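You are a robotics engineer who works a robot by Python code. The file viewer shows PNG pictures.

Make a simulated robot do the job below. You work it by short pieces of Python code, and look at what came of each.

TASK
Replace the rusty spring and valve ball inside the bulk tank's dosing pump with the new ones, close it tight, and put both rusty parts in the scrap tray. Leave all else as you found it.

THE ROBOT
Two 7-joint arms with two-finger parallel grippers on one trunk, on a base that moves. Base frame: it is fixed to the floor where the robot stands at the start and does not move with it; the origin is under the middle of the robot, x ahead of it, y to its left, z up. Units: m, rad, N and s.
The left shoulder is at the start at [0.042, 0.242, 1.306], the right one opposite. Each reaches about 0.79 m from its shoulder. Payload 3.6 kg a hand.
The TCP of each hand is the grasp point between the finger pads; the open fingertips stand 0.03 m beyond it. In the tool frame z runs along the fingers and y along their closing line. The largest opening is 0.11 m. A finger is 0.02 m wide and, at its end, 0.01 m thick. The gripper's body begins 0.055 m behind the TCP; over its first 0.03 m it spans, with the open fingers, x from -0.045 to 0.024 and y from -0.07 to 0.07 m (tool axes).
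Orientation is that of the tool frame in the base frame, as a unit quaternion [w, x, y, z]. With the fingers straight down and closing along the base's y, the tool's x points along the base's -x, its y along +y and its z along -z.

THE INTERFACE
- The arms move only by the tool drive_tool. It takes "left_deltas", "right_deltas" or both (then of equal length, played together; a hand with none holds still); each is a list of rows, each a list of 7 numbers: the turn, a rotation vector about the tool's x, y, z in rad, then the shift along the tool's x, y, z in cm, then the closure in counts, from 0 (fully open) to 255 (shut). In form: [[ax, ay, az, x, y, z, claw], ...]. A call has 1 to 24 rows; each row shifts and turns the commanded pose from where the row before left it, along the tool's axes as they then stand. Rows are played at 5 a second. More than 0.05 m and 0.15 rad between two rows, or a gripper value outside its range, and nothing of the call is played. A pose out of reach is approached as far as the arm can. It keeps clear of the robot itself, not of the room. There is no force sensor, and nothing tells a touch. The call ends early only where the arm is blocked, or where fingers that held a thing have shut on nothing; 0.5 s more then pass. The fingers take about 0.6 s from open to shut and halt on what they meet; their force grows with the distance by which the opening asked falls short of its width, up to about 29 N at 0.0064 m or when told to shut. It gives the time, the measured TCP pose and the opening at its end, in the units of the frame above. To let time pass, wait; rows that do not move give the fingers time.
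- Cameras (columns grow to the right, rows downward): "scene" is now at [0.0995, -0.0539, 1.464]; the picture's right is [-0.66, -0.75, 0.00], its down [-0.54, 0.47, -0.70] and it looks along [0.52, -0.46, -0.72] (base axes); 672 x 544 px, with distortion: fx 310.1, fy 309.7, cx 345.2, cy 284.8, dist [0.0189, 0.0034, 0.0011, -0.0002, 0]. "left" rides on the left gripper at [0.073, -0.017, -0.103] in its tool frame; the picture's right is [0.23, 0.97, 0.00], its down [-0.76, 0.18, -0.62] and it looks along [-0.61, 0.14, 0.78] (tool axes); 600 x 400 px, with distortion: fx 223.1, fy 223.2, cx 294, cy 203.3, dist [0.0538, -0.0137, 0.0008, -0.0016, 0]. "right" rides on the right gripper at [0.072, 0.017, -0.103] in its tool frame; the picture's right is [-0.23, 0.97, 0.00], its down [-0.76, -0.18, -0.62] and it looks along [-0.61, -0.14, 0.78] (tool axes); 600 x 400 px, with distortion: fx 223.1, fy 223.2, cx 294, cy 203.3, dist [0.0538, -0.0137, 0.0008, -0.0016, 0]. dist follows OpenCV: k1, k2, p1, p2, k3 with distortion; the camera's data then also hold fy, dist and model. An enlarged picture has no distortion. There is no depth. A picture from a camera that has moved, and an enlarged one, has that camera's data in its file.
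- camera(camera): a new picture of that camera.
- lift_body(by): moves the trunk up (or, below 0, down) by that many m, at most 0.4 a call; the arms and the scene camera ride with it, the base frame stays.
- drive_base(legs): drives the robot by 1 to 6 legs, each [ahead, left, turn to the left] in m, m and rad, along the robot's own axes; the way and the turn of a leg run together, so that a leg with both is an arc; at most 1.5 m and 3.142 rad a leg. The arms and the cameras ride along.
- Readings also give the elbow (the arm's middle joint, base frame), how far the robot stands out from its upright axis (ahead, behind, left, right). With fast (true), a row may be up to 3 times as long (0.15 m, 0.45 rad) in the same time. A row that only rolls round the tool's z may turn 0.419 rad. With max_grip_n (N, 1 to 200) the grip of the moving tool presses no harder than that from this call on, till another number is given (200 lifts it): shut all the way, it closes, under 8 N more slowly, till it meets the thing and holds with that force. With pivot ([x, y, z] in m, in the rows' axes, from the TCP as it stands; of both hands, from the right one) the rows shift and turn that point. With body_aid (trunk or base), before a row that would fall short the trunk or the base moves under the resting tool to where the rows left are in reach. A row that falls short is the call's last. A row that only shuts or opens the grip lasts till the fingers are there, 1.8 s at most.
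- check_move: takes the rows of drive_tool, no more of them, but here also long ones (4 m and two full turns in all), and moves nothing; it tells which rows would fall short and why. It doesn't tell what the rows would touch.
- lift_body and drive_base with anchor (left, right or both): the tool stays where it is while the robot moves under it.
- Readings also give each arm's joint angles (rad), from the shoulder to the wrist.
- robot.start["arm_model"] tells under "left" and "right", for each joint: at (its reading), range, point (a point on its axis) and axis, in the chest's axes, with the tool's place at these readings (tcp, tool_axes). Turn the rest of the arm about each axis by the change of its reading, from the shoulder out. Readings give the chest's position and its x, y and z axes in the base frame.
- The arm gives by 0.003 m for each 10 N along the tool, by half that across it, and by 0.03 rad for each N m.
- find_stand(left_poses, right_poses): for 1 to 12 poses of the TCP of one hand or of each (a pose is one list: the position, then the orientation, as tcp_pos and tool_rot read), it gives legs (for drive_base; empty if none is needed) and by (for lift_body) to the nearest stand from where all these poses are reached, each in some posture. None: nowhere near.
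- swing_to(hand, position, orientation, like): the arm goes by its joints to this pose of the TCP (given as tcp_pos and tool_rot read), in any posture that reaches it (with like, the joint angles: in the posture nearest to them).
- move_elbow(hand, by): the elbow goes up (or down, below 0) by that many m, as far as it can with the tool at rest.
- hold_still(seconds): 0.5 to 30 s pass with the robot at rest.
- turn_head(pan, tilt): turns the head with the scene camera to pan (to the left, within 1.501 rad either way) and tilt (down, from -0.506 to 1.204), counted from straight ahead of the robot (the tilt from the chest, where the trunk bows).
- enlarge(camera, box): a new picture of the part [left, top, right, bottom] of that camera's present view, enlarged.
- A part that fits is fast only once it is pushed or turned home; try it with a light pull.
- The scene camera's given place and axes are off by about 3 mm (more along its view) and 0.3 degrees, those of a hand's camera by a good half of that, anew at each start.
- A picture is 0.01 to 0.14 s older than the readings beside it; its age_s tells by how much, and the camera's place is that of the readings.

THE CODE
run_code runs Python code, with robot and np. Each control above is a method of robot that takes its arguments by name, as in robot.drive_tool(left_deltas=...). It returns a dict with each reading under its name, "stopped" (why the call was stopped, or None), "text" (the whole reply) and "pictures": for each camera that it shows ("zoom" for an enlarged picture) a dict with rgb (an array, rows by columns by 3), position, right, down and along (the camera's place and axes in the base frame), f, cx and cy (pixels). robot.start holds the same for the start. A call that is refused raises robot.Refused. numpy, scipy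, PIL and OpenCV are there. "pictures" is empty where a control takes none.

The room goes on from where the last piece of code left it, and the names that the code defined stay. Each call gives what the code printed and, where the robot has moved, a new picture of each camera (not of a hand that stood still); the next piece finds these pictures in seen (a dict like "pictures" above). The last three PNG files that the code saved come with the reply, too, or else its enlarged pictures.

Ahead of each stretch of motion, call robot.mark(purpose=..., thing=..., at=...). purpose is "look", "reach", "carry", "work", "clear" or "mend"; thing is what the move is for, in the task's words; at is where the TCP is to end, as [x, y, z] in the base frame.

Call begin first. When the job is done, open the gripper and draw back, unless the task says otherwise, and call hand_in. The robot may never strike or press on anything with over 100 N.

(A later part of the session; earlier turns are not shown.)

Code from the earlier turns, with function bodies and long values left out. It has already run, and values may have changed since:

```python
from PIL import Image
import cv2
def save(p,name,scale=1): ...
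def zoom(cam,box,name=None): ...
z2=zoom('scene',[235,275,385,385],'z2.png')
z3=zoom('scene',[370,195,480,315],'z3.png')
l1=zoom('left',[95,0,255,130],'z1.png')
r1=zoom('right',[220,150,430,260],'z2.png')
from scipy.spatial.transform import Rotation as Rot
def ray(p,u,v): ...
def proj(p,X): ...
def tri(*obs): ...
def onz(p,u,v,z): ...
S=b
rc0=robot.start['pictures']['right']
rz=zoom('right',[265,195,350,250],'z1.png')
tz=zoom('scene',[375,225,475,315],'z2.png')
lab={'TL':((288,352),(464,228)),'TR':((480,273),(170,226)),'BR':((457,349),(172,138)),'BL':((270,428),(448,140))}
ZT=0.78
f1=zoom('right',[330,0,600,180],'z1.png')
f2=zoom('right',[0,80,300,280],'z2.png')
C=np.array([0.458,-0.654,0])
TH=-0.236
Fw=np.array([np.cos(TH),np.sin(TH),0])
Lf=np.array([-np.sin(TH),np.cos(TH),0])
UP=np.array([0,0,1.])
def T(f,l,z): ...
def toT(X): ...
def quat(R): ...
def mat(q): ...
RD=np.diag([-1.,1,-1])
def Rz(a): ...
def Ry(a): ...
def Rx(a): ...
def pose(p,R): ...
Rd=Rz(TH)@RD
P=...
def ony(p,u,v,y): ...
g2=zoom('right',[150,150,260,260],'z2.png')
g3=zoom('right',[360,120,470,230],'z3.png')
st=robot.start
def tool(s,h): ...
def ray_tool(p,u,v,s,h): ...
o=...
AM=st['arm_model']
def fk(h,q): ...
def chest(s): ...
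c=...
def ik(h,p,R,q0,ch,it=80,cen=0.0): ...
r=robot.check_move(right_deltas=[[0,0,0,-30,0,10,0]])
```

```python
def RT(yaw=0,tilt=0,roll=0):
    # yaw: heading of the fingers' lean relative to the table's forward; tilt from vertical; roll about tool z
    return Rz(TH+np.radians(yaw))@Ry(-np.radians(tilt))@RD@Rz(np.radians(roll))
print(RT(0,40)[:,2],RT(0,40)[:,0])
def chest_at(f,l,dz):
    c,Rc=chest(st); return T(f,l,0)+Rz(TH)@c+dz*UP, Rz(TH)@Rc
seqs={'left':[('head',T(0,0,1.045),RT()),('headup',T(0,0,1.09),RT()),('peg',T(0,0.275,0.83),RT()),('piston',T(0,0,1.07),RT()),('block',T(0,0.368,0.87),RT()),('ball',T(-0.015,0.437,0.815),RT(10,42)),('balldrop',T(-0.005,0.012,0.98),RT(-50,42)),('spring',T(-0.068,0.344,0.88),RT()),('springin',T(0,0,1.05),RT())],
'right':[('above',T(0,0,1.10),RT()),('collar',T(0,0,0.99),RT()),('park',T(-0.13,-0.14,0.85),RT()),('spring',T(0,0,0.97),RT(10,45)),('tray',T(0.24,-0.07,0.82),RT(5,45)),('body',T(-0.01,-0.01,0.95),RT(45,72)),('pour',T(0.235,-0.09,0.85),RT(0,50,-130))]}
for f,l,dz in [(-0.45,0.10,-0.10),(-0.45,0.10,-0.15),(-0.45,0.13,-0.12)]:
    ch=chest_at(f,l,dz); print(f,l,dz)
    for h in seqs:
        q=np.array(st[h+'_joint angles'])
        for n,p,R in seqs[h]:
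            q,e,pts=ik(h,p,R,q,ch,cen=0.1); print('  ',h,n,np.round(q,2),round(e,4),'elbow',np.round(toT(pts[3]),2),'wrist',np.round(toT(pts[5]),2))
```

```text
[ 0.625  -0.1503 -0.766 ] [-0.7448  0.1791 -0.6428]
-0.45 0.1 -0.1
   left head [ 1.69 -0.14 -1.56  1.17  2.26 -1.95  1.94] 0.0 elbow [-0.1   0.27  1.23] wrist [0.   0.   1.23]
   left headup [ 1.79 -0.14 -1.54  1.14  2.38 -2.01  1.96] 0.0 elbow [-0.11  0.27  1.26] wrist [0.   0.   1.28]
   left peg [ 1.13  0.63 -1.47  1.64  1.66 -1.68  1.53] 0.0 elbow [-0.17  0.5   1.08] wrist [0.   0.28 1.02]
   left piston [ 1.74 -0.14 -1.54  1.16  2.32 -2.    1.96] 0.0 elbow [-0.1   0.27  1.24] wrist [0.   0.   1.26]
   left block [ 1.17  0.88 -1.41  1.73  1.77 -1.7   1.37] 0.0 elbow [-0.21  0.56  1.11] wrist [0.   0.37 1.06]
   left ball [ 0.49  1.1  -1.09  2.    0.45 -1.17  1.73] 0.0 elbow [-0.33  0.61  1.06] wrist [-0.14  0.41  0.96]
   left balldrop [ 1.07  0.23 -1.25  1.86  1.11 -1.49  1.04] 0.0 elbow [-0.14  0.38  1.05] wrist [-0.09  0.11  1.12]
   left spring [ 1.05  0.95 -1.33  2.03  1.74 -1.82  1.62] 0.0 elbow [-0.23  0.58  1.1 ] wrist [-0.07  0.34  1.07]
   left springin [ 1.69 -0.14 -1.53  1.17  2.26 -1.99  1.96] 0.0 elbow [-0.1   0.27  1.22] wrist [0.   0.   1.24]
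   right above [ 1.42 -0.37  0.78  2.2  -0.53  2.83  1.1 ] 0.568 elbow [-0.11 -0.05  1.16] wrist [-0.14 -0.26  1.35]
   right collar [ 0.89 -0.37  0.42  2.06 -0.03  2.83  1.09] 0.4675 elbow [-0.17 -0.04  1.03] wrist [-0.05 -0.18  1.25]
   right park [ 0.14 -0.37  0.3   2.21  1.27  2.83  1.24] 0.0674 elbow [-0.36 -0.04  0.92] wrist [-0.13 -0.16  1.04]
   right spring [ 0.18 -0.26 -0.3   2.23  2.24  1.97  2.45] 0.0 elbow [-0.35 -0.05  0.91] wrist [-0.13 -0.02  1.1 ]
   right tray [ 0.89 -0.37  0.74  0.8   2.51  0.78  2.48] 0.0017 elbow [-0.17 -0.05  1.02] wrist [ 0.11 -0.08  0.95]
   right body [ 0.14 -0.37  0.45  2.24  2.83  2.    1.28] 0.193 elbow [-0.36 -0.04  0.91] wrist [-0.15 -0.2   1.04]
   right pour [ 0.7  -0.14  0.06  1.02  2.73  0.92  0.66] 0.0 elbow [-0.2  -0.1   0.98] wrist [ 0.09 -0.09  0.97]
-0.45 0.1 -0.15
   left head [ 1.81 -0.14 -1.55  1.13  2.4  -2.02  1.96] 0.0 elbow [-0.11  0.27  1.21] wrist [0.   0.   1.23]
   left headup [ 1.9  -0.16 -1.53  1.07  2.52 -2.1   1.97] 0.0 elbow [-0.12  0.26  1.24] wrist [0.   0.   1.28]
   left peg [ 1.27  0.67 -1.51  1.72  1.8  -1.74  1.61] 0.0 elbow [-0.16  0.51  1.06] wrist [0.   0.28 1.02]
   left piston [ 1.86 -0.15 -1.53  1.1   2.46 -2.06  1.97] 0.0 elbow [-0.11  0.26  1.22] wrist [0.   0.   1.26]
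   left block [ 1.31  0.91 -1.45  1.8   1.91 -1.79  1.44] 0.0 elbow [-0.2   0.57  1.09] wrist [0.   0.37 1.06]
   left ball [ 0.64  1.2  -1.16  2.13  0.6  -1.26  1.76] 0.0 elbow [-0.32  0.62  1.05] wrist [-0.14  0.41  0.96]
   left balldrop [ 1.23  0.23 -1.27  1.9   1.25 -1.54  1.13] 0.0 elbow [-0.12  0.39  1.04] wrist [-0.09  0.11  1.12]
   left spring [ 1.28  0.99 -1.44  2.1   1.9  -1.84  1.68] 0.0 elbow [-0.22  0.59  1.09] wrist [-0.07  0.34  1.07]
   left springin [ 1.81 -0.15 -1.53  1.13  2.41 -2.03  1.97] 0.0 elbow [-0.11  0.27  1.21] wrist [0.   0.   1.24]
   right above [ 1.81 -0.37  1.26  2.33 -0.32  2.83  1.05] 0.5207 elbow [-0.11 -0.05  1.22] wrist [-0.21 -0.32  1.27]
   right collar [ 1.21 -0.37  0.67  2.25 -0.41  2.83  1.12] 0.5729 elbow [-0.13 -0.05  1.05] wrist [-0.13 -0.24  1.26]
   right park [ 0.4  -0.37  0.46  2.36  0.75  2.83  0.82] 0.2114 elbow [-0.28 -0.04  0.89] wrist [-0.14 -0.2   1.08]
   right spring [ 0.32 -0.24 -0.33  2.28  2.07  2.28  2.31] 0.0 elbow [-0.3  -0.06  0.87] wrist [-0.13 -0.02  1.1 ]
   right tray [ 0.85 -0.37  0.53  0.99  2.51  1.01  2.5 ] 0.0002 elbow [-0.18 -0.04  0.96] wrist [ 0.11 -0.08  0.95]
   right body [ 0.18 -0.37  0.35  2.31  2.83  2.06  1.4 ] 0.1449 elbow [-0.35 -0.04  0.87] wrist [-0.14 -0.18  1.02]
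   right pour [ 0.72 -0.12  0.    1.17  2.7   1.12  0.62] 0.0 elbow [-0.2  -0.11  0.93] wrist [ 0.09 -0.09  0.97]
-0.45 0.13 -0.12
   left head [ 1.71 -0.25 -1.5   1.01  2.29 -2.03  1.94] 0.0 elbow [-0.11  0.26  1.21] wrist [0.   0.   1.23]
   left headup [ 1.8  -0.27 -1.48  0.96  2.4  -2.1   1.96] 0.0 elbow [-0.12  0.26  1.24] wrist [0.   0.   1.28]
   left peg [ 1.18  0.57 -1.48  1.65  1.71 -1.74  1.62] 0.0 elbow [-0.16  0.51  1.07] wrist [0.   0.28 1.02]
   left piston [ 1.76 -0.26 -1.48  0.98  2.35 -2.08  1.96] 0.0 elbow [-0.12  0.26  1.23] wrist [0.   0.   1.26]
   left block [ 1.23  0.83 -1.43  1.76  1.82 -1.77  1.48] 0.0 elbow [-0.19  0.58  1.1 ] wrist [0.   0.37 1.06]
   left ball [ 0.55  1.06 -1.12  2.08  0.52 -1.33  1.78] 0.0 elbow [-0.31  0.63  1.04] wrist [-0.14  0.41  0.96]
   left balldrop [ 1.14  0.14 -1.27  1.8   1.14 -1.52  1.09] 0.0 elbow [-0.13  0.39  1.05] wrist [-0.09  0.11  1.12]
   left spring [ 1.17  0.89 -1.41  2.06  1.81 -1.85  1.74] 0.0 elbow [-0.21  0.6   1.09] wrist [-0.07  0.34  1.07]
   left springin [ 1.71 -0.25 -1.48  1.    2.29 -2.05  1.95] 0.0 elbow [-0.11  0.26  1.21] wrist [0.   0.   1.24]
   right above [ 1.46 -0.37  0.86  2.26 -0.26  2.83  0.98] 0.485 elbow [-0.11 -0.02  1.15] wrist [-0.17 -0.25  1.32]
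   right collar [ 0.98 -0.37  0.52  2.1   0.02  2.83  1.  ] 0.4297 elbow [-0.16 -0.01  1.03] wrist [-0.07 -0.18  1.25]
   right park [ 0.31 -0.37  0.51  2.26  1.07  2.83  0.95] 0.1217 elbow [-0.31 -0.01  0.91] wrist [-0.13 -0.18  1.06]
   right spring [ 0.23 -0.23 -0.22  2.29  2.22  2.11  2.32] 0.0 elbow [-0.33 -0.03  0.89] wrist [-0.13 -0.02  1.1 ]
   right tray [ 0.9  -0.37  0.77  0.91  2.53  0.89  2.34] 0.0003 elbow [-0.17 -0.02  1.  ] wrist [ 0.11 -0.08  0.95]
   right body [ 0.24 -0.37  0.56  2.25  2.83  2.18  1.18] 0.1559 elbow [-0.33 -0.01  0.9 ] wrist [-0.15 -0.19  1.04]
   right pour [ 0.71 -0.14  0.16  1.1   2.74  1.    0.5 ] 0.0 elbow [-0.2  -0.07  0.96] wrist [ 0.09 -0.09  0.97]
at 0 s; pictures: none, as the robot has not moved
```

```python
def interp(p0,R0,p1,R1,n):
    rv=Rot.from_matrix(R0.T@R1).as_rotvec()
    return [(p0+(p1-p0)*s,R0@Rot.from_rotvec(rv*s).as_matrix()) for s in np.linspace(0,1,n+1)[1:]]
def allsol(h,p,R,ch,n=40,seed=0):
    rng=np.random.default_rng(seed); rg=np.array(AM[h]['range']); out=[]
    for i in range(n):
        q0=rng.uniform(rg[:,0],rg[:,1])*0.8; q0[:4]=[rng.uniform(0.5,2),rng.uniform(0,1),(1 if h=='right' else -1)*rng.uniform(0.6,2),1.5]
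        q,e,pts=ik(h,p,R,q0,ch,it=40)
        if e<1e-3: out.append((q,toT(pts[3])))
    return sorted(out,key=lambda o:(np.sign(o[0][5]),o[1][2]))
ch=chest_at(-0.45,0.10,-0.10)
for n,p,R in seqs['right']:
    print(n)
    so=allsol('right',p,R,ch,n=24)
    for q,e in so[::2]: print('   ',np.round(q,2),np.round(e,2))
```

```text
above
    [ 1.44  0.38 -1.05  1.7   2.65 -2.77  2.45] [-0.11 -0.24  1.16]
    [ 1.54  0.43 -1.18  1.7  -2.6   2.51 -2.88] [-0.11 -0.25  1.19]
collar
    [ 1.07  0.33 -0.91  1.74  2.31 -2.82  2.35] [-0.14 -0.22  1.06]
    [ 1.25  0.43 -1.15  1.74 -2.78  2.37 -2.84] [-0.13 -0.25  1.11]
park
    [ 0.14  0.48 -0.32  2.2   1.82 -2.83  1.87] [-0.36 -0.28  0.93]
spring
    [ 0.14 -0.37 -0.24  2.23  0.3  -1.92  0.45] [-0.36 -0.02  0.92]
    [ 0.14 -0.37 -0.24  2.23  0.3  -1.92  0.45] [-0.36 -0.02  0.92]
    [ 0.14 -0.37 -0.24  2.23  0.3  -1.92  0.45] [-0.36 -0.02  0.92]
    [ 0.26 -0.04 -0.42  2.23  2.31  2.04  2.65] [-0.32 -0.12  0.91]
tray
    [ 0.79 -0.1  -0.03  0.8   0.16 -0.87  0.23] [-0.18 -0.11  0.99]
    [ 0.83 -0.29  0.46  0.8  -0.09 -0.82 -0.08] [-0.18 -0.07  1.01]
    [ 0.85 -0.32  0.54  0.8  -0.13 -0.81 -0.13] [-0.18 -0.06  1.01]
    [ 1.49 -0.34  2.54  0.8  -0.88 -0.25 -1.53] [-0.11 -0.06  1.14]
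    [ 0.88 -0.36  0.68  0.8   2.53  0.79  2.51] [-0.17 -0.05  1.02]
    [ 1.49 -0.34  2.54  0.8   2.14  0.25  1.48] [-0.11 -0.06  1.14]
    [ 1.49 -0.34  2.54  0.8   2.14  0.25  1.48] [-0.11 -0.06  1.14]
body
    [ 0.01 -0.32  0.19  2.16  1.24 -1.62 -0.51] [-0.39 -0.05  0.91]
    [ 0.02 -0.37  0.23  2.16  1.24 -1.67 -0.53] [-0.39 -0.04  0.91]
    [ 0.02 -0.37  0.23  2.16  1.24 -1.67 -0.53] [-0.39 -0.04  0.91]
    [ 0.53  0.92 -1.    2.16  0.31 -0.47  0.84] [-0.3  -0.38  1.03]
    [ 1.04  1.   -1.61  2.16 -0.26 -0.51  1.64] [-0.25 -0.39  1.1 ]
    [ 0.32  0.81 -0.74  2.16 -2.8   0.54 -2.97] [-0.33 -0.36  0.99]
pour
    [ 0.71 -0.01 -0.19  1.02  0.18 -0.94 -1.79] [-0.2  -0.13  0.97]
    [ 0.74 -0.31  0.39  1.02  2.61  0.86  0.42] [-0.2  -0.06  0.99]
at 0 s; pictures: none, as the robot has not moved
```

```python
def ik3(h,p,R,q3,q0,ch,it=60):
    c,Rc=ch; p=Rc.T@(np.array(p)-c); R=Rc.T@R
    q=np.array(q0,float); q[2]=q3; idx=[0,1,3,4,5,6]
    for k in range(it):
        pp,RR,pts,axs=fk(h,q)
        e=np.r_[p-pp,0.3*Rot.from_matrix(R@RR.T).as_rotvec()]
        if np.linalg.norm(e)<2e-4: break
        J=np.r_[np.cross(axs,pp-pts).T,0.3*axs.T][:,idx]
        dq=J.T@np.linalg.solve(J@J.T+1e-4*np.eye(6),e); n=np.abs(dq).max()
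        if n>0.3: dq*=0.3/n
        q[idx]+=dq
    q=(q+np.pi)%(2*np.pi)-np.pi
    return q,np.linalg.norm(e),c+pts@Rc.T
for n,p,R in seqs['right']:
    print(n)
    for q3 in (-1.2,-1.6,-2.0):
      for q0 in ([1.4,0.4,-1.5,1.6,1.8,-1.7,2.0],[1.4,0.4,-1.5,1.6,-2.3,1.7,-2.2]):
        q,e,pts=ik3('right',p,R,q3,q0,ch); print('   ',np.round(q,2),round(e,3),np.round(toT(pts[3]),2))
```

```text
above
    [ 1.55  0.43 -1.2   1.7   2.5  -2.47  2.21] 0.0 [-0.11 -0.25  1.19]
    [ 1.55  0.43 -1.2   1.7  -2.56  2.47 -2.85] 0.0 [-0.11 -0.25  1.19]
    [ 1.86  0.48 -1.6   1.7   2.43 -1.98  1.87] 0.0 [-0.12 -0.26  1.27]
    [ 1.86  0.48 -1.6   1.7  -2.01  1.98 -2.57] 0.0 [-0.12 -0.26  1.27]
    [ 2.16  0.42 -2.    1.7   2.51 -1.59  1.6 ] 0.0 [-0.15 -0.24  1.34]
    [ 2.16  0.42 -2.    1.7  -1.58  1.59 -2.49] 0.0 [-0.15 -0.24  1.34]
collar
    [ 1.28  0.44 -1.2   1.74  2.13 -2.3   2.04] 0.0 [-0.13 -0.25  1.12]
    [ 1.28  0.44 -1.2   1.74 -2.7   2.3  -2.79] 0.0 [-0.13 -0.25  1.12]
    [ 1.59  0.49 -1.6   1.74  2.11 -1.85  1.83] 0.0 [-0.12 -0.26  1.19]
    [ 1.59  0.49 -1.6   1.74 -2.2   1.85 -2.48] 0.0 [-0.12 -0.26  1.19]
    [ 1.9   0.43 -2.    1.74  2.19 -1.45  1.64] 0.0 [-0.12 -0.25  1.27]
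    [ 1.9   0.43 -2.    1.74 -1.79  1.45 -2.34] 0.0 [-0.12 -0.25  1.27]
park
    [ 0.78  1.   -1.2   2.2   1.59 -1.85  1.72] 0.0 [-0.27 -0.39  1.07]
    [ 0.78  1.   -1.2   2.2  -2.73  1.85 -2.6 ] 0.0 [-0.27 -0.39  1.07]
    [ 1.12  1.03 -1.6   2.2   1.56 -1.63  1.72] 0.0 [-0.25 -0.39  1.11]
    [ 1.12  1.03 -1.6   2.2  -2.56  1.62 -2.39] 0.0 [-0.25 -0.39  1.11]
    [ 1.46  0.99 -2.    2.2   1.53 -1.4   1.73] 0.0 [-0.22 -0.39  1.16]
    [ 1.46  0.99 -2.    2.2  -2.41  1.4  -2.21] 0.0 [-0.22 -0.39  1.16]
spring
    [ 0.93  0.61 -1.2   2.23  0.94 -1.9   1.77] 0.0 [-0.19 -0.3   1.04]
    [ 0.93  0.61 -1.2   2.23  2.87  1.9  -2.58] 0.0 [-0.19 -0.3   1.04]
    [ 1.31  0.66 -1.6   2.23  0.97 -1.73  2.  ] 0.0 [-0.16 -0.31  1.12]
    [ 1.31  0.66 -1.6   2.23  3.06  1.72 -2.2 ] 0.0 [-0.16 -0.31  1.12]
    [ 1.68  0.59 -2.    2.23  0.96 -1.52  2.21] 0.0 [-0.13 -0.29  1.21]
    [ 1.68  0.59 -2.    2.23 -3.07  1.52 -1.82] 0.0 [-0.13 -0.29  1.21]
tray
    [ 1.04  0.25 -1.2   0.8   0.7  -0.74  0.92] 0.0 [-0.15 -0.19  1.04]
    [ 1.04  0.25 -1.2   0.8  -2.82  0.74 -2.6 ] 0.0 [-0.15 -0.19  1.04]
    [ 1.19  0.28 -1.6   0.8   0.84 -0.64  1.13] 0.0 [-0.13 -0.2   1.07]
    [ 1.19  0.28 -1.6   0.8  -2.63  0.64 -2.34] 0.0 [-0.13 -0.2   1.07]
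    [ 1.33  0.24 -2.    0.8   0.95 -0.51  1.33] 0.0 [-0.12 -0.19  1.1 ]
    [ 1.33  0.24 -2.    0.8  -2.45  0.51 -2.07] 0.0 [-0.12 -0.19  1.1 ]
body
    [ 0.69  0.97 -1.2   2.16  0.09 -0.46  1.12] 0.0 [-0.28 -0.38  1.05]
    [ 0.69  0.97 -1.2   2.16  3.    0.46 -2.25] 0.0 [-0.28 -0.38  1.05]
    [ 1.03  1.   -1.6   2.16 -0.25 -0.51  1.62] 0.0 [-0.25 -0.39  1.1 ]
    [ 1.03  1.   -1.6   2.16  2.63  0.51 -1.78] 0.0 [-0.25 -0.39  1.1 ]
    [ 1.36  0.96 -2.    2.16 -0.47 -0.63  2.04] 0.0 [-0.22 -0.38  1.14]
    [ 1.36  0.96 -2.    2.16  2.36  0.63 -1.42] 0.0 [-0.22 -0.38  1.14]
pour
    [ 1.02  0.36 -1.2   1.02  0.54 -0.86 -1.07] 0.0 [-0.16 -0.23  1.04]
    [ 1.02  0.36 -1.2   1.02 -3.05  0.86  1.63] 0.0 [-0.16 -0.23  1.04]
    [ 1.21  0.39 -1.6   1.02  0.63 -0.77 -0.82] 0.0 [-0.14 -0.24  1.08]
    [ 1.21  0.39 -1.6   1.02 -2.91  0.77  1.92] 0.0 [-0.14 -0.24  1.08]
    [ 1.39  0.35 -2.    1.02  0.69 -0.67 -0.55] 0.0 [-0.12 -0.23  1.12]
    [ 1.39  0.35 -2.    1.02 -2.79  0.67  2.24] 0.0 [-0.12 -0.23  1.12]
at 0 s; pictures: none, as the robot has not moved
```

```python
x0,y0,h0=st['robot x, y, heading']
tgt=T(-0.45,0.10,0); d=Rz(-h0)@(tgt-np.array([x0,y0,0])); th=TH-h0
V=np.array([[np.sin(th),-(1-np.cos(th))],[1-np.cos(th),np.sin(th)]])/th
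leg=list(np.linalg.solve(V,d[:2]))+[th]; print(tgt,leg)
robot.mark(purpose='reach',thing='dosing pump head',at=[float(x) for x in T(0.008,0.076,1.254)])
r=robot.drive_base(legs=[[float(x) for x in leg]]); print(r['text'])
if not r['stopped']:
    r=robot.lift_body(by=-0.10); print(r['stopped'])
    r=robot.turn_head(pan=0.0,tilt=0.80); print(r['text'])
cur=r
```

```text
[ 0.0439 -0.4516  0.    ] [np.float64(0.0986065909024052), np.float64(-0.4458059720700205), -0.23299999999999998]
time: 3.3
left_tcp_pos: [0.4909, -0.5696, 1.3532]
left_tool_rot: [0.0, 0.115, 0.993, 0.0]
left_gripper_width: 0.1103
left_joint angles: [2.14, 0.0, -1.55, 1.058, 2.861, -2.309, 1.969]
left_elbow: [0.4013, -0.3065, 1.4554]
right_tcp_pos: [-0.0407, -1.0347, 1.1958]
right_tool_rot: [0.0, 0.116, 0.993, -0.002]
right_gripper_width: 0.1099
right_joint angles: [1.703, 0.588, 1.304, 2.037, 0.654, 2.173, -0.265]
right_elbow: [0.2239, -0.9348, 1.333]
trunk travel left (down, up): [-0.42, 0.343]
robot x, y, heading: [0.0498, -0.4439, -0.228]
stands out: [0.514, 0.299, 0.296, 0.667]
chest position: [0.0714, -0.4466, 1.3064]
chest axes: [[0.9715, -0.2289, -0.0615], [0.2293, 0.9734, -0.0009], [0.0601, -0.0132, 0.9981]]
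head pan, tilt: [-0.726, 0.798]
None
time: 6.5
left_tcp_pos: [0.489, -0.5721, 1.2522]
left_tool_rot: [0.0, 0.115, 0.993, 0.0]
left_gripper_width: 0.1103
left_joint angles: [2.175, 0.038, -1.454, 1.19, 2.857, -2.361, 2.122]
left_elbow: [0.4309, -0.303, 1.3501]
right_tcp_pos: [-0.0407, -1.0361, 1.0941]
right_tool_rot: [-0.001, 0.116, 0.993, -0.001]
right_gripper_width: 0.1099
right_joint angles: [1.873, 0.637, 1.293, 2.035, 0.684, 2.044, -0.243]
right_elbow: [0.2319, -0.9471, 1.2533]
trunk travel left (down, up): [-0.32, 0.443]
robot x, y, heading: [0.0498, -0.4437, -0.228]
stands out: [0.517, 0.299, 0.3, 0.669]
chest position: [0.0945, -0.4536, 1.206]
chest axes: [[0.9651, -0.2273, -0.1298], [0.2293, 0.9734, 0.0002], [0.1263, -0.03, 0.9915]]
head pan, tilt: [0.002, 0.799]
at 6 s; pictures: scene, right, left
```

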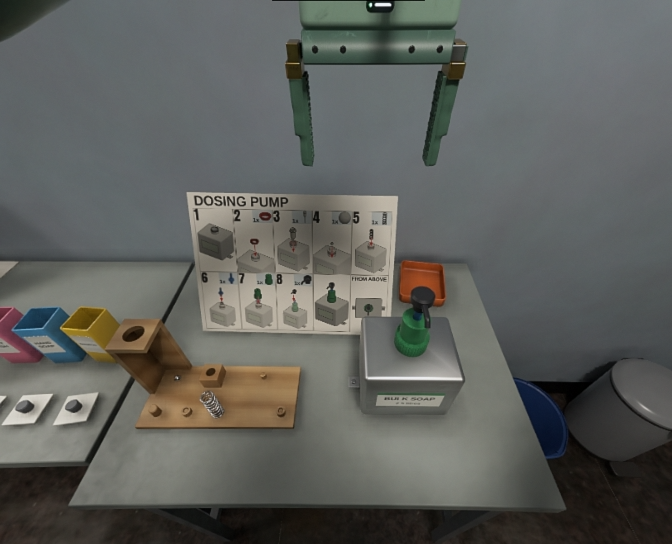

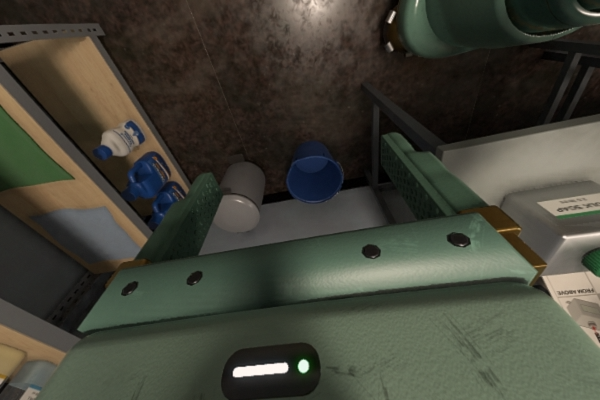

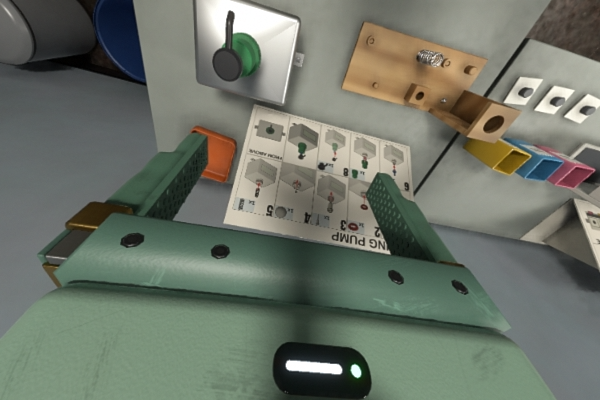

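```python
s_p=zoom('scene',[372,280,462,362],'z1.png')
l_p=zoom('left',[178,5,298,90],'z2.png')
s_t=zoom('scene',[380,235,480,320],'z3.png')
S1=dict(seen); st1=cur
for p in (s_p,l_p): print({k:v for k,v in p.items() if k!='rgb'})
```

```text
{'position': array([ 0.196 , -0.4776,  1.3632]), 'right': array([-0.2278, -0.9737, -0.0002]), 'down': array([-0.6982,  0.1635, -0.697 ]), 'along': array([ 0.6787, -0.1586, -0.7171]), 'f': 2055.8, 'cx': -139.1, 'cy': 32.2, 'age_s': 0.041}
{'position': array([ 0.4139, -0.572 ,  1.3544]), 'right': array([0.0016, 1.    , 0.    ]), 'down': array([ 0.7814, -0.0013,  0.624 ]), 'along': array([ 0.624 , -0.001 , -0.7814]), 'f': 1080.1, 'cx': 563.5, 'cy': 931.4, 'age_s': 0.049}
at 6 s; pictures: z1.png, z2.png, z3.png
```

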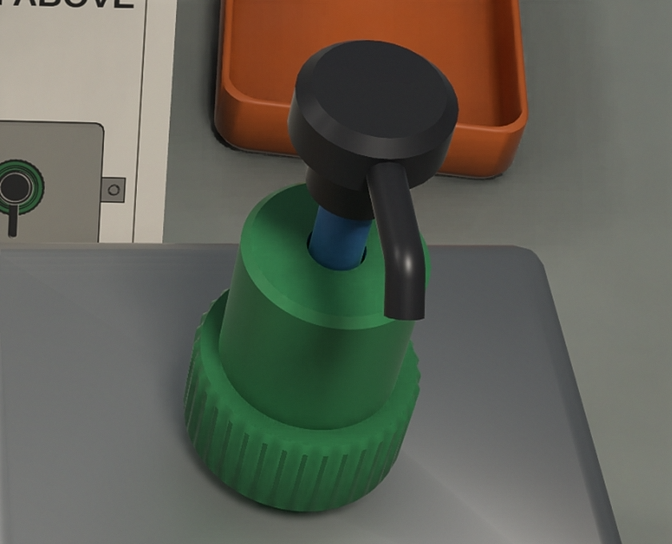

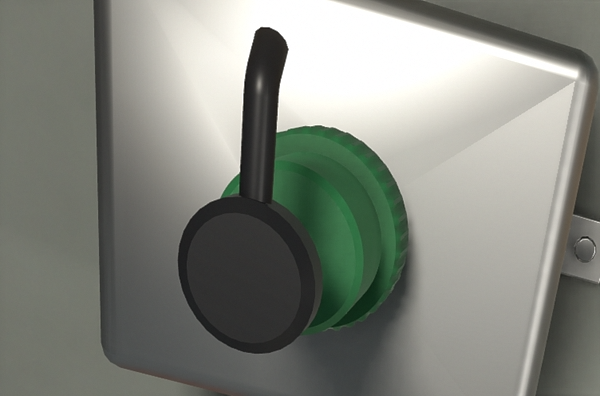

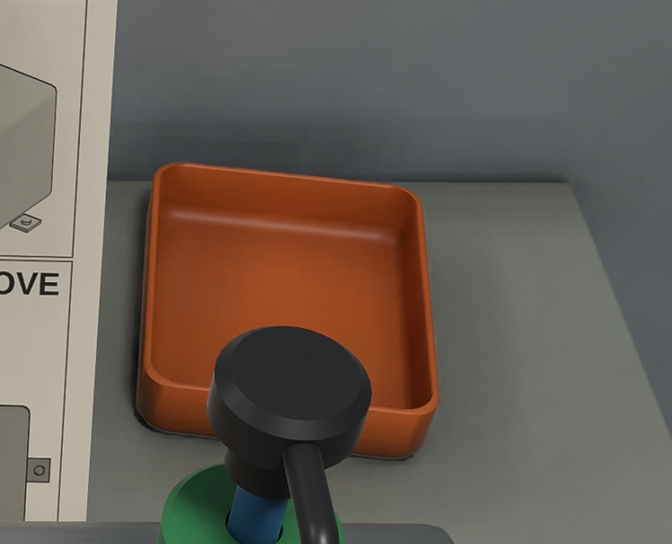

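```python
s_b=zoom('scene',[130,335,310,445],'z1.png')
l_b=zoom('left',[340,15,520,140],'z2.png')
s_f=zoom('scene',[285,90,455,180],'z3.png')
```

```text
at 6 s; pictures: z1.png, z2.png, z3.png
```

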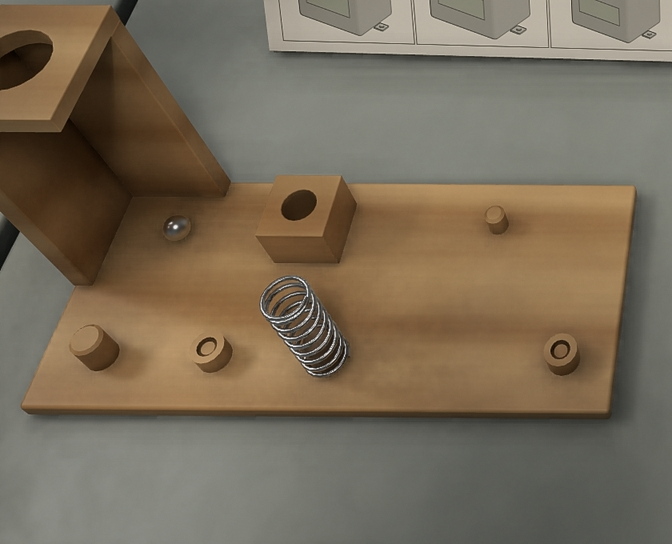

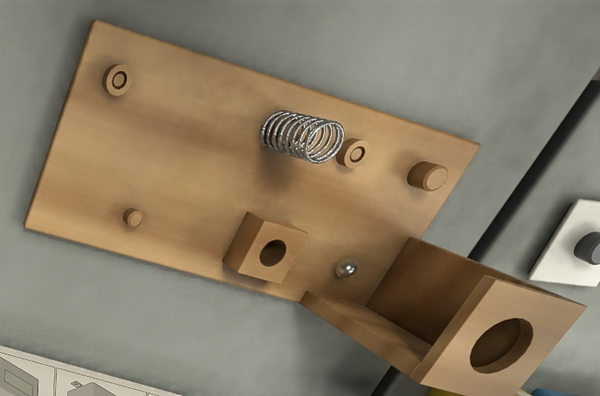

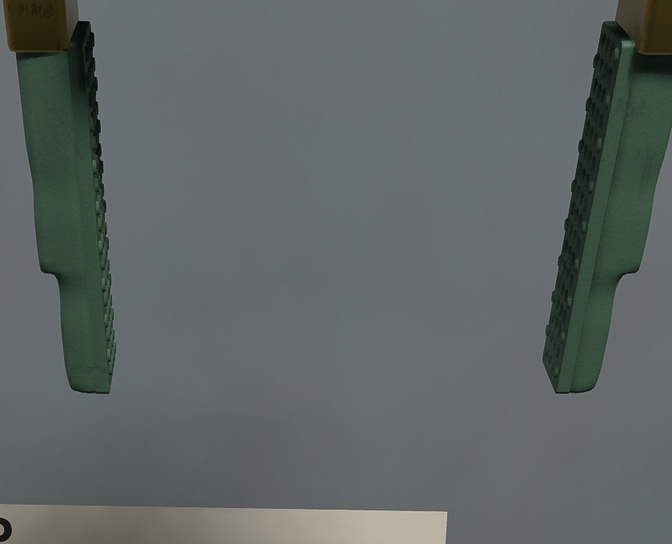

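```python
s0p=c if isinstance(c,dict) else None
print(type(c))
X,e=tri((s_p,376,89),(l_p,244,275)); print('head top',X,toT(X),e)
X,e=tri((s_p,376,89),(z3,360,73)); print('head top',X,toT(X),e)
X,e=tri((l_p,244,275),(z3,360,73)); print('head top',X,toT(X),e)
print('spout',toT(tri((s_p,404,318),(z3,410,141))[0]))
print('collar hole',toT(tri((s_p,337,248),(z3,342,153))[0]))
pts2={'ball':((177,228),(346,269)),'ring1':((207,347),(357,154)),'peg1top':((87,338),(434,178)),'blockhole':((299,205),(273,253)),'springtop':((283,297),(325,142)),'peg2top':((495,214),(134,218)),'ring2':((561,349),(120,80))}
B={}
for k,(s,l) in pts2.items():
    X,e=tri((s_b,*s),(l_b,*l)); print(k,toT(X),e,end=' | ')
    if k in pts if isinstance(pts,dict) else False: pass
    print()
old={'ball':((287,305),(400,251)),'ring1':((426,373),(368,143)),'peg1top':((302,413),(435,181)),'blockhole':((429,214),(302,212)),'springtop':((535,245),(259,105)),'peg2top':((613,154),(186,152))}
for k in old:
    X,e=tri((s_b,*pts2[k][0]),(l_b,*pts2[k][1]),(S,*old[k][0]),(l1,*old[k][1])); B[k]=X; print(k,toT(X),e)
t,R=tool(cur,'left')
print(proj(s_f,[t+R@np.array(v) for v in [(0.01,0.055,0.03),(-0.01,0.055,0.03),(0.01,-0.055,0.03),(-0.01,-0.055,0.03)]]))
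for n,(u,v) in {'BL':(152,160),'BR':(424,188),'FR':(442,418),'FL':(140,385)}.items(): print('tray',n,toT(onz(s_t,u,v,0.808)))
print(toT(onz(s_t,400,460,0.78)),toT(onz(s_t,570,184,0.78)))
```

```text
<class 'numpy.ndarray'>
head top [ 0.4535 -0.6491  1.048 ] [-0.0055  0.0037  1.048 ] [0.0011, 0.0011]
head top [ 0.456  -0.6494  1.0454] [-0.003   0.004   1.0454] [0.0, 0.0]
head top [ 0.4547 -0.65    1.0456] [-0.0042  0.0031  1.0456] [0.0015, 0.0015]
spout [-0.0495  0.0035  1.0291]
collar hole [-0.003   0.0035  0.9924]
ball [-0.0016  0.4402  0.7935] [0.0013, 0.0013] | 
ring1 [-0.0667  0.3983  0.7999] [0.0014, 0.0014] | 
peg1top [-0.0664  0.4522  0.8083] [0.002, 0.002] | 
blockhole [-0.0018  0.368   0.8191] [0.0013, 0.0013] | 
springtop [-0.0671  0.3432  0.8562] [0.0017, 0.0017] | 
peg2top [0.0023 0.2715 0.8031] [0.0017, 0.0017] | 
ring2 [-0.0673  0.2275  0.8021] [0.0009, 0.0009] | 
ball [-0.0018  0.4385  0.7969] [0.0016, 0.0017, 0.0013, 0.001]
ring1 [-0.0665  0.398   0.8009] [0.0012, 0.0018, 0.0009, 0.0001]
peg1top [-0.0661  0.4525  0.8088] [0.0015, 0.0025, 0.0017, 0.0008]
blockhole [-0.0019  0.3674  0.8208] [0.0012, 0.0015, 0.0011, 0.0008]
springtop [-0.0673  0.3424  0.8585] [0.0015, 0.0021, 0.0014, 0.0006]
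peg2top [0.0032 0.2724 0.802 ] [0.0011, 0.0023, 0.0015, 0.0004]
[[119.6027 406.2429]
 [124.7966 371.2771]
 [558.785  406.3035]
 [544.9609 371.3265]]
tray BL [ 0.3382 -0.0368  0.808 ]
tray BR [ 0.3212 -0.1482  0.808 ]
tray FR [ 0.1935 -0.1274  0.808 ]
tray FL [ 0.2094 -0.0169  0.808 ]
[ 0.1966 -0.1186  0.78  ] [ 0.3553 -0.2259  0.78  ]
at 6 s; pictures: none, as the robot has not moved
```

```python
lf1=zoom('left',[145,105,245,172],'z1.png')
lf2=zoom('left',[330,155,430,222],'z2.png')
sf1=zoom('scene',[295,135,445,175],'z3.png')
```

```text
at 6 s; pictures: z1.png, z2.png, z3.png
```

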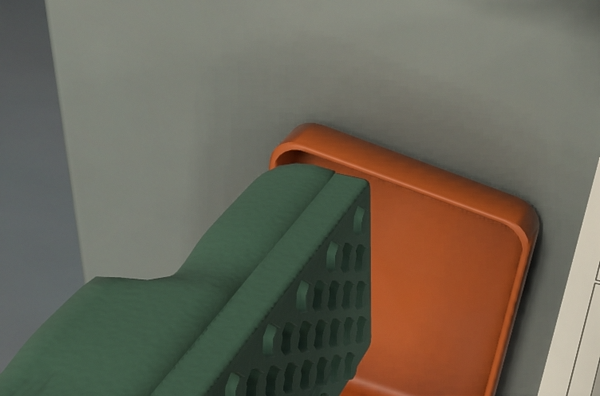

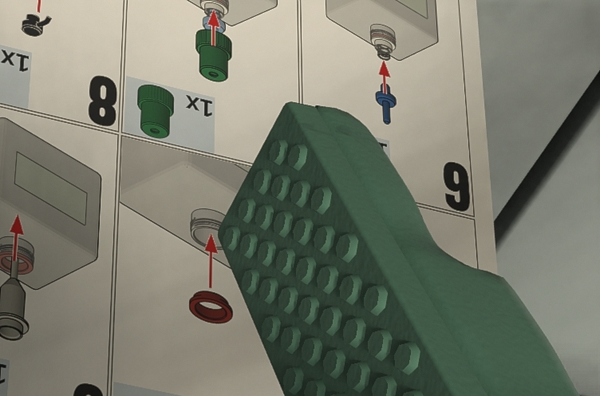

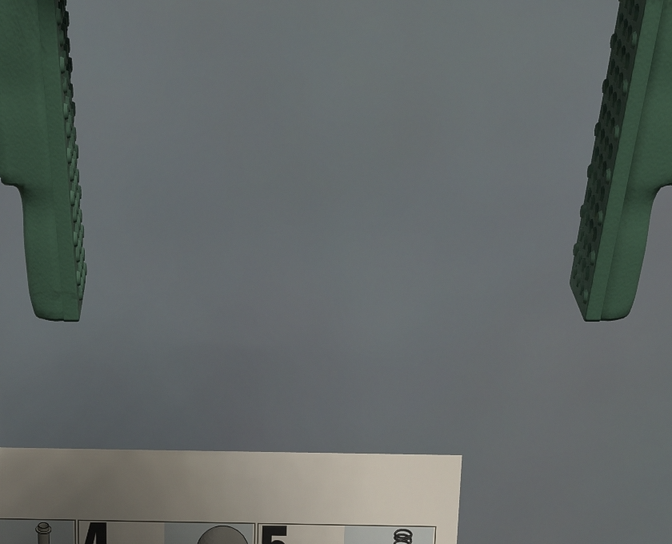

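```python
from scipy.optimize import least_squares
def camR(p):
    M=np.array([p['right'],p['down'],p['along']],float).T
    u,s,vt=np.linalg.svd(M); return u@vt
LOG={'left':[],'right':[]}
def logit(s,pics):
    for h in LOG:
        if h in pics:
            t,R=tool(s,h); p=pics[h]; LOG[h].append((R.T@(p['position']-t),R.T@camR(p)))
logit(st,st['pictures']); logit(st1,S1)
for h in LOG:
    for a_,b_ in LOG[h]: print(h,a_,Rot.from_matrix(b_).as_euler('ZXZ'))
def nominal():
    M=np.diag([1,-1,1.]); Mc=np.diag([-1,1,1.])
    ps=[a for a,b in LOG['left']]+[M@a for a,b in LOG['right']]
    Rs=[b for a,b in LOG['left']]+[M@b@Mc for a,b in LOG['right']]
    p=np.mean(ps+[np.array([0.0725,-0.017,-0.103])]*4,0); R=Rot.from_matrix(Rs).mean().as_matrix()
    return {'left':(p,R),'right':(M@p,M@R@Mc)}
NOM=nominal(); print(NOM)
def hand_of(p,h):
    R=camR(p)@NOM[h][1].T; return np.array(p['position'])-R@NOM[h][0],R
CAL={k:np.zeros(6) for k in ('scene','left','right')}
def fix(p,cam,cal=None):
    c_=(cal or CAL)[cam]; R=camR(p); q=dict(p); q['position']=np.array(p['position'])+R@c_[:3]
    R2=R@Rot.from_rotvec(c_[3:]).as_matrix(); q['right'],q['down'],q['along']=R2.T; return q
def pj(p,X):
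    X=np.array(X)-p['position']; z=X@p['along']; return np.stack([p['f']*(X@p['right'])/z+p['cx'],p['f']*(X@p['down'])/z+p['cy']],-1)
OBS=[]; FOBS=[]
def ob(cam,p,name,u,v,s=1.5): OBS.append((cam,p,name,np.array([u,v],float),s))
def fob(cam,p,hp,h,w,sx,sy,u,v,s=3): FOBS.append((cam,p,hp,h,w,sx,sy,np.array([u,v],float),s))
for k,(s_,l_) in pts2.items(): ob('scene',s_b,k,*s_); ob('left',l_b,k,*l_)
for k,(s_,l_) in old.items(): ob('scene',S,k,*s_,3); ob('left',l1,k,*l_,2.5)
ob('scene',z2,'ring2',562,245,3); ob('left',l1,'ring2',124,12,2.5); ob('right',r1,'ring2',477,210,2)
ob('scene',s_p,'headtop',376,89,3); ob('left',l_p,'headtop',244,275,3); ob('scene',z3,'headtop',360,73,3)
for k,(s_,r_) in lab.items(): ob('scene',tz,'lab'+k,*s_,2); ob('right',rz,'lab'+k,*r_,2)
ob('scene',tz,'bolt',115,420,3); ob('left',l_p,'bolt',584,250,3)
for sx,sy,p,uv in [(1,-1,lf1,(369,180)),(-1,-1,lf1,(371,346)),(1,1,lf2,(288,103)),(-1,1,lf2,(218,235))]: fob('left',p,p,'left',0.11,sx,sy,*uv)
for sx,sy,p,uv in [(1,-1,g2,(320,81)),(-1,-1,g2,(361,160)),(1,1,g3,(183,54)),(-1,1,g3,(184,158))]: fob('right',p,p,'right',0.11,sx,sy,*uv,2)
for sx,sy,uv,s_ in [(1,1,(80,320),3),(1,-1,(586,320),3),(-1,-1,(570,284),4)]: fob('scene',sf1,lf1,'left',0.11,sx,sy,*uv,s_)
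def BA(verbose=True):
    global CAL,PT,FG
    names=sorted({o[2] for o in OBS}); names=[n for n in names if sum(o[2]==n for o in OBS)>1]
    X0=[tri(*[(o[1],*o[3]) for o in OBS if o[2]==n])[0] for n in names]
    def unpack(x): return {'scene':x[:6],'left':x[6:12],'right':x[12:18]},x[18:21],dict(zip(names,x[21:].reshape(-1,3)))
    def res(x,det=False):
        cal,fg,P_=unpack(x); r=[];lb=[]
        for cam,p,n,uv,s in OBS:
            if n in P_: r.append((pj(fix(p,cam,cal),P_[n])-uv)/s); lb.append((cam,n))
        for cam,p,hp,h,w,sx,sy,uv,s in FOBS:
            t,R=hand_of(hp,h); r.append((pj(fix(p,cam,cal),t+R@np.array([sx*fg[0],sy*(w/2+fg[1]),fg[2]]))-uv)/s); lb.append((cam,'finger',h))
        if det: return list(zip(lb,r))
        pri=np.r_[cal['scene']/[.002,.002,.004,.004,.004,.004],cal['left']/[.0012,.0012,.002,.002,.002,.002],cal['right']/[.0012,.0012,.002,.002,.002,.002],(fg-[0.009,0.0005,0.029])/[.001,.0007,.0015]]
        return np.r_[np.concatenate(r),pri]
    sol=least_squares(res,np.r_[np.zeros(18),0.009,0.0005,0.029,np.ravel(X0)],x_scale=0.001,loss='soft_l1',f_scale=1.5)
    CAL,FG,PT=unpack(sol.x)
    if verbose:
        for k in CAL: print(k,CAL[k])
        print('finger',FG)
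        for n in PT: print(n,toT(PT[n]))
        print([(l,np.round(r,1).tolist()) for l,r in res(sol.x,True) if np.abs(r).max()>1.3])
BA()
```

```text
left [ 0.0738 -0.0183 -0.1014] [-1.7966  0.674  -3.1416]
left [ 0.0731 -0.0171 -0.1022] [-1.7998  0.6739 -3.1416]
right [ 0.0728  0.0156 -0.1035] [-1.342   0.6724  3.1393]
right [ 0.0724  0.0165 -0.105 ] [-1.3432  0.6736 -3.139 ]
{'left': (array([ 0.0728, -0.0169, -0.103 ]), array([[ 0.2259, -0.7615, -0.6076],
       [ 0.9742,  0.1766,  0.1408],
       [ 0.    , -0.6237,  0.7817]])), 'right': (array([ 0.0728,  0.0169, -0.103 ]), array([[-0.2259, -0.7615, -0.6076],
       [ 0.9742, -0.1766, -0.1408],
       [-0.    , -0.6237,  0.7817]]))}
scene [ 0.0012  0.0021  0.0013  0.0006  0.0018 -0.0003]
left [ 0.0001  0.0001 -0.0001  0.0008 -0.0007  0.0004]
right [-0.0008  0.0001  0.0002  0.0006  0.0001  0.0004]
finger [0.0097 0.0005 0.0282]
ball [-0.0025  0.4372  0.7948]
blockhole [-0.0025  0.3661  0.8189]
bolt [-0.0029  0.0929  0.7856]
headtop [-0.0053  0.0024  1.045 ]
labBL [-0.0687  0.0561  0.8245]
labBR [-0.0695 -0.054   0.8249]
labTL [-0.0687  0.0561  0.8743]
labTR [-0.0685 -0.0539  0.8738]
peg1top [-0.0665  0.4509  0.8075]
peg2top [0.0025 0.2708 0.8007]
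ring1 [-0.0671  0.3966  0.7994]
ring2 [-0.0676  0.2262  0.8006]
springtop [-0.0678  0.3412  0.8567]
[]
at 6 s; pictures: none, as the robot has not moved
```

```python
def circ(c_,r,n=np.array([0,0,1.]),N=72):
    n=np.array(n,float)/np.linalg.norm(n); a=np.cross(n,[0.3,0.5,0.1]); a/=np.linalg.norm(a); b=np.cross(n,a)
    t=np.linspace(0,2*np.pi,N,endpoint=False)
    return np.array(c_)+r*(np.outer(np.cos(t),a)+np.outer(np.sin(t),b))
def overlay(p,cam,items,name,gam=0.7,sc=1.5):
    im=(255*(np.asarray(p['rgb'])/255.)**gam).astype(np.uint8); im=cv2.resize(im,None,fx=sc,fy=sc,interpolation=cv2.INTER_CUBIC)
    q=fix(p,cam)
    for X in items:
        for u,v in proj(q,X):
            if abs(u)<5000 and abs(v)<5000: cv2.circle(im,(int(round((u+.5)*sc-.5)),int(round((v+.5)*sc-.5))),1,(255,255,0),-1)
    Image.fromarray(im).save(name)
def fitcirc(obs,c0,r0,fixz=None,fixr=None,fixxy=None):
    # obs: list of (cam,pic,[(u,v),...]) on one level circle
    rs=[ray(fix(p,cam),u,v) for cam,p,uvs in obs for u,v in uvs]
    def res(x):
        out=[np.linalg.norm((o+d*(x[2]-o[2])/d[2])[:2]-x[:2])-x[3] for o,d in rs]
        if fixz is not None: out.append(30*(x[2]-fixz))
        if fixr is not None: out.append(30*(x[3]-fixr))
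        if fixxy is not None: out+=list(30*(x[:2]-np.array(fixxy)[:2]))
        return out
    s=least_squares(res,np.r_[c0,r0],x_scale=0.001); return s.x[:3],s.x[3],float(np.sqrt(np.mean(s.fun**2)))
c_,r_,e=fitcirc([('scene',s_p,[(295,88),(305,60),(365,40),(420,54),(457,105),(440,140),(388,155),(325,136)]),('left',l_p,[(178,265),(195,213),(230,196),(290,222),(315,285),(300,335),(260,353),(205,330)])],PT['headtop'],0.018); print(toT(c_),r_,e)
AX=c_.copy(); AX[2]=0
for n,uvs,z in [('collar top outer',[(241,238),(255,205),(300,184),(265,295),(340,329),(383,324),(430,268)],0.99),('knurl top inner',[(220,355),(240,400),(280,424),(320,430),(370,420),(400,390)],0.95),('knurl bottom',[(184,410),(205,470),(250,502),(300,512),(360,497),(400,455)],0.92),('head low',[(288,118),(310,165),(360,189),(420,186),(450,155)],1.03),('head neck low',[(307,180),(320,207),(350,220),(372,220)],1.01)]:
    c2,r2,e=fitcirc([('scene',s_p,uvs)],AX+z*UP,0.02,fixxy=AX); print(n,toT(c2),r2,e)
items=[circ(AX+z*UP,r) for z,r in [(1.0425,0.018),(1.030,0.018),(1.014,0.011),(0.990,0.0225),(0.946,0.03),(0.918,0.03)]]
overlay(s_p,'scene',items,'z1.png'); overlay(z3,'scene',items,'z2.png'); overlay(l_p,'left',items,'z3.png')
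```

```text
[-0.0044  0.002   1.0422] 0.016807078199086348 0.00023967547592632945
collar top outer [-0.0044  0.002   0.9889] 0.02127693702398511 0.0001792103649501609
knurl top inner [-0.0044  0.002   0.9504] 0.022511932477248198 0.0005362075643416629
knurl bottom [-0.0044  0.002   0.9221] 0.02727695414558946 0.0004823138661231957
head low [-0.0044  0.002   1.0318] 0.017414610155970234 0.00039339671886398284
head neck low [-0.0044  0.002   1.0125] 0.00973807821431169 7.078259221776604e-05
at 6 s; pictures: z1.png, z2.png, z3.png
```

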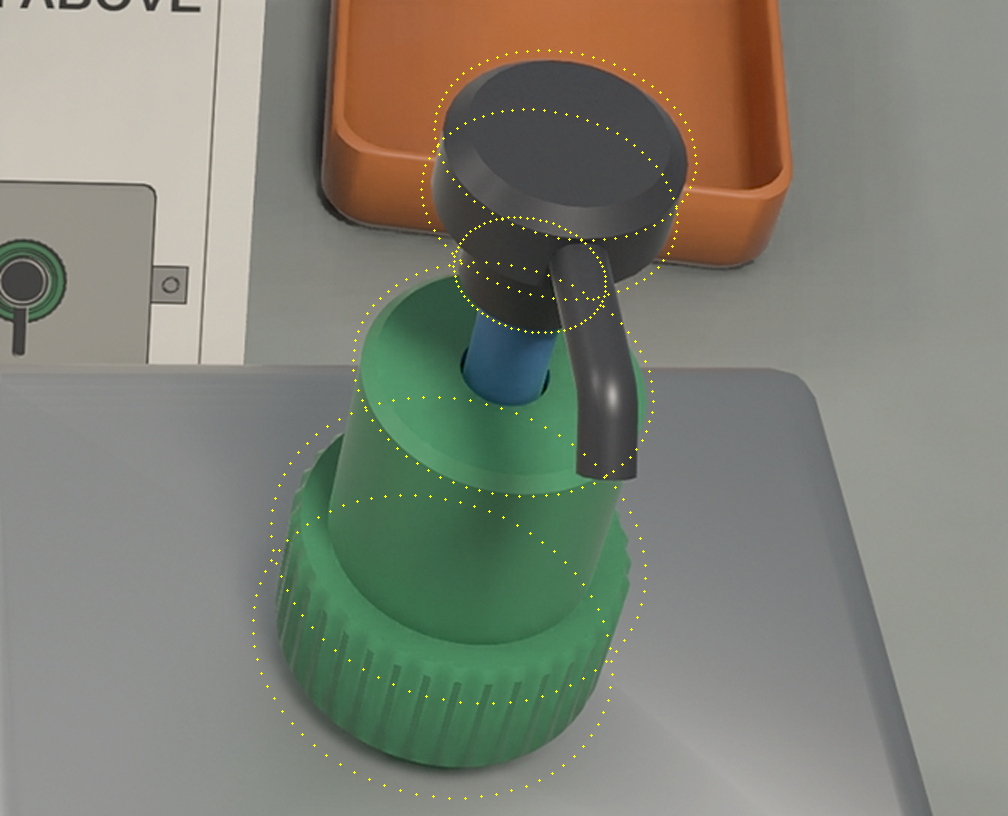

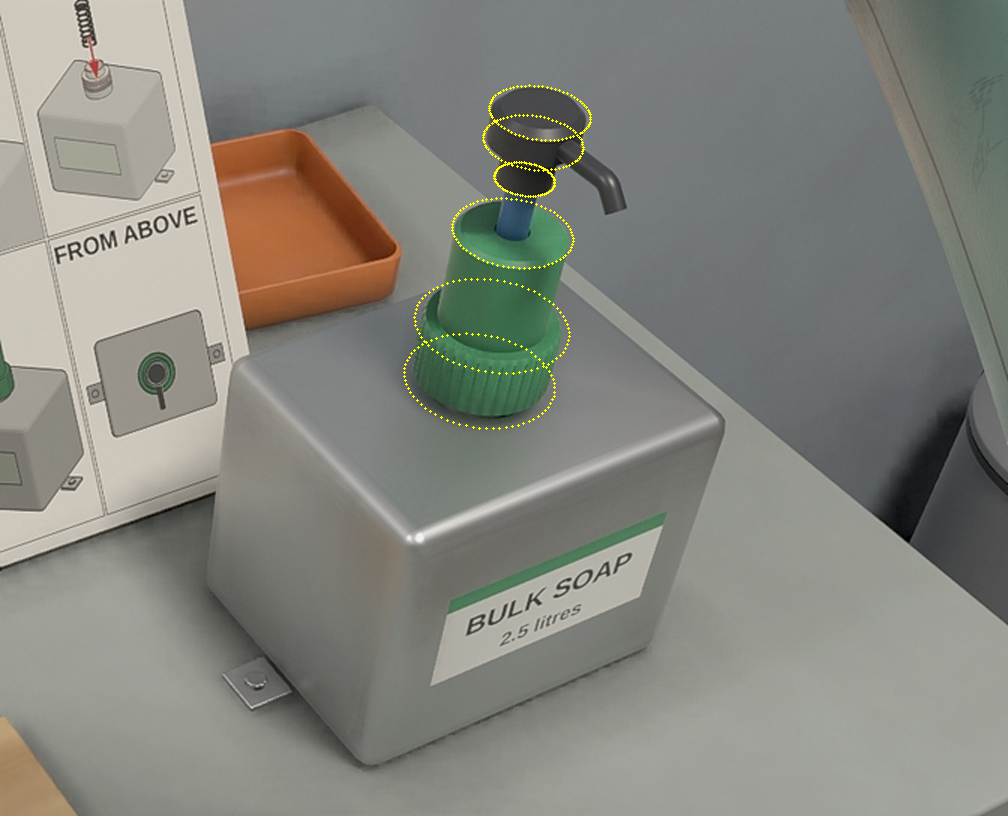

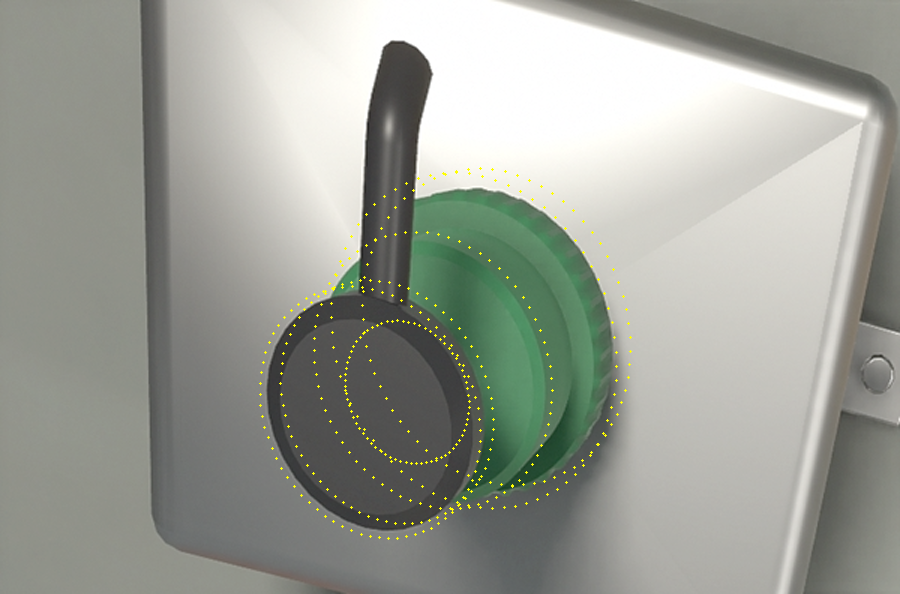

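```python
def cl(w): return int(np.clip(round(255*(1-w/0.11)),0,255))
CLAW={'left':0,'right':0}
def pic(cam): return robot.camera(camera=cam)['pictures'][cam]
def hand(h): return hand_of(pic(h),h)
def rows_from(p,R,poses,claws):
    rows=[]
    for (p1,R1),c_ in zip(poses,claws):
        rows.append([float(x) for x in np.r_[Rot.from_matrix(R.T@R1).as_rotvec(),100*R.T@(p1-p)]]+[int(round(c_))]); p,R=p1,R1
    return rows
def path(p0,R0,wps,step=0.035,rstep=0.12,smooth=0.03,n=None,ease=True):
    # dense polyline through wps, corners rounded, resampled with soft start and end
    Ps=[p0];Rs=[R0]
    for p,R in wps:
        m=max(2,int(max(np.linalg.norm(p-Ps[-1])/0.002,Rot.from_matrix(Rs[-1].T@R).magnitude()/rstep*step/0.002)))
        for a,b in interp(Ps[-1],Rs[-1],np.array(p),R,m): Ps.append(a);Rs.append(b)
    Ps=np.array(Ps);N=len(Ps);k=int(smooth/0.002)
    if len(wps)>1 and k:
        Ps=np.array([Ps[i-min(k,i,N-1-i):i+min(k,i,N-1-i)+1].mean(0) for i in range(N)])
    cost=np.r_[0,np.cumsum([max(np.linalg.norm(Ps[i+1]-Ps[i])/step,Rot.from_matrix(Rs[i].T@Rs[i+1]).magnitude()/rstep)+1e-9 for i in range(N-1)])]
    if n is None: n=max(1,int(np.ceil(cost[-1]+(1 if ease and cost[-1]>1 else 0))))
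    w=np.ones(n)
    if ease and n>2: w[0]=w[-1]=0.5
    out=[]
    for s in np.cumsum(w)/w.sum()*cost[-1]:
        x=np.interp(s,cost,np.arange(N)); i=min(int(x),N-2); f=x-i
        out.append((Ps[i]*(1-f)+Ps[i+1]*f,Rs[i]@Rot.from_rotvec(f*Rot.from_matrix(Rs[i].T@Rs[i+1]).as_rotvec()).as_matrix()))
    return out
def report(h,tp=None,tR=None):
    p_=pic(h); logit(cur,{h:p_}); t,R=hand_of(p_,h)
    print(h,'tcp',toT(t),'read',toT(cur[h+'_tcp_pos']),'w',cur[h+'_gripper_width'],'q',cur[h+'_joint angles'],'elbow',np.round(toT(cur[h+'_elbow']),2),'stopped',cur['stopped'])
    if tp is not None: print('   err mm',np.round(1000*Rz(-TH)@(t-tp),1),'rot',np.round(Rz(-TH)@Rot.from_matrix(R@tR.T).as_rotvec(),4),'chest z',cur['chest position'][2])
def play(rowd,**kw):
    global cur
    n=len(next(iter(rowd.values()))); k=int(np.ceil(n/24)); m=int(np.ceil(n/k))
    for i in range(0,n,m):
        cur=robot.drive_tool(**{h+'_deltas':r[i:i+m] for h,r in rowd.items()},**kw)
        if cur['stopped']: print('STOPPED',cur['stopped']); break
    for h,r in rowd.items(): CLAW[h]=r[-1][6]
def plan(h,wps,w=None,start=None,wfrac=0.6,**pk):
    p0,R0=start or hand(h); ps=path(p0,R0,wps,**pk); n=len(ps)
    c1=CLAW[h] if w is None else cl(w)
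    cs=CLAW[h]+(c1-CLAW[h])*np.minimum(1,np.arange(1,n+1)/max(1,n*wfrac))
    return rows_from(p0,R0,ps,cs)
CMD={}
def go(h,wps,w=None,force=None,**pk):
    rows=plan(h,wps,w,**pk)
    play({h:rows},**({'max_grip_n':force} if force else {})); CMD[h]=wps[-1]; report(h,*wps[-1])
def grip(h,w,force=None):
    play({h:[[0,0,0,0,0,0,cl(w)]]},**({'max_grip_n':force} if force else {})); report(h)
def mark(pu,th,p): robot.mark(purpose=pu,thing=th,at=[float(x) for x in p])
def zat(cam,X,size,name=None):
    p=pic(cam); u,v=proj(fix(p,cam),X)[0]; H,W=p['rgb'].shape[:2]; a=size/2; b=a*H/W
    u=np.clip(u,a,W-a); v=np.clip(v,b,H-b)
    return zoom(cam,[int(round(u-a)),int(round(v-b)),int(round(u+a)),int(round(v+b))],name)
R0=RT(0.3)
g=AX+1.053*UP
mark('reach','dosing pump head',g)
go('left',[(AX+1.12*UP,R0),(g,R0)],w=0.06)
a=zat('left',AX+1.04*UP,150,'z1.png'); b=zat('scene',AX+1.02*UP,112,'z2.png')
```

```text
left tcp [-0.0044  0.0042  1.0552] read [-0.0051  0.0043  1.0551] w 0.06 q [1.766, -0.126, -1.517, 1.299, 2.283, -2.0, 2.093] elbow [-0.08  0.28  1.23] stopped None
   err mm [-0.   2.2  2.2] rot [0.0004 0.0002 0.0035] chest z 1.2069
at 9 s; pictures: scene, left, z1.png, z2.png
```

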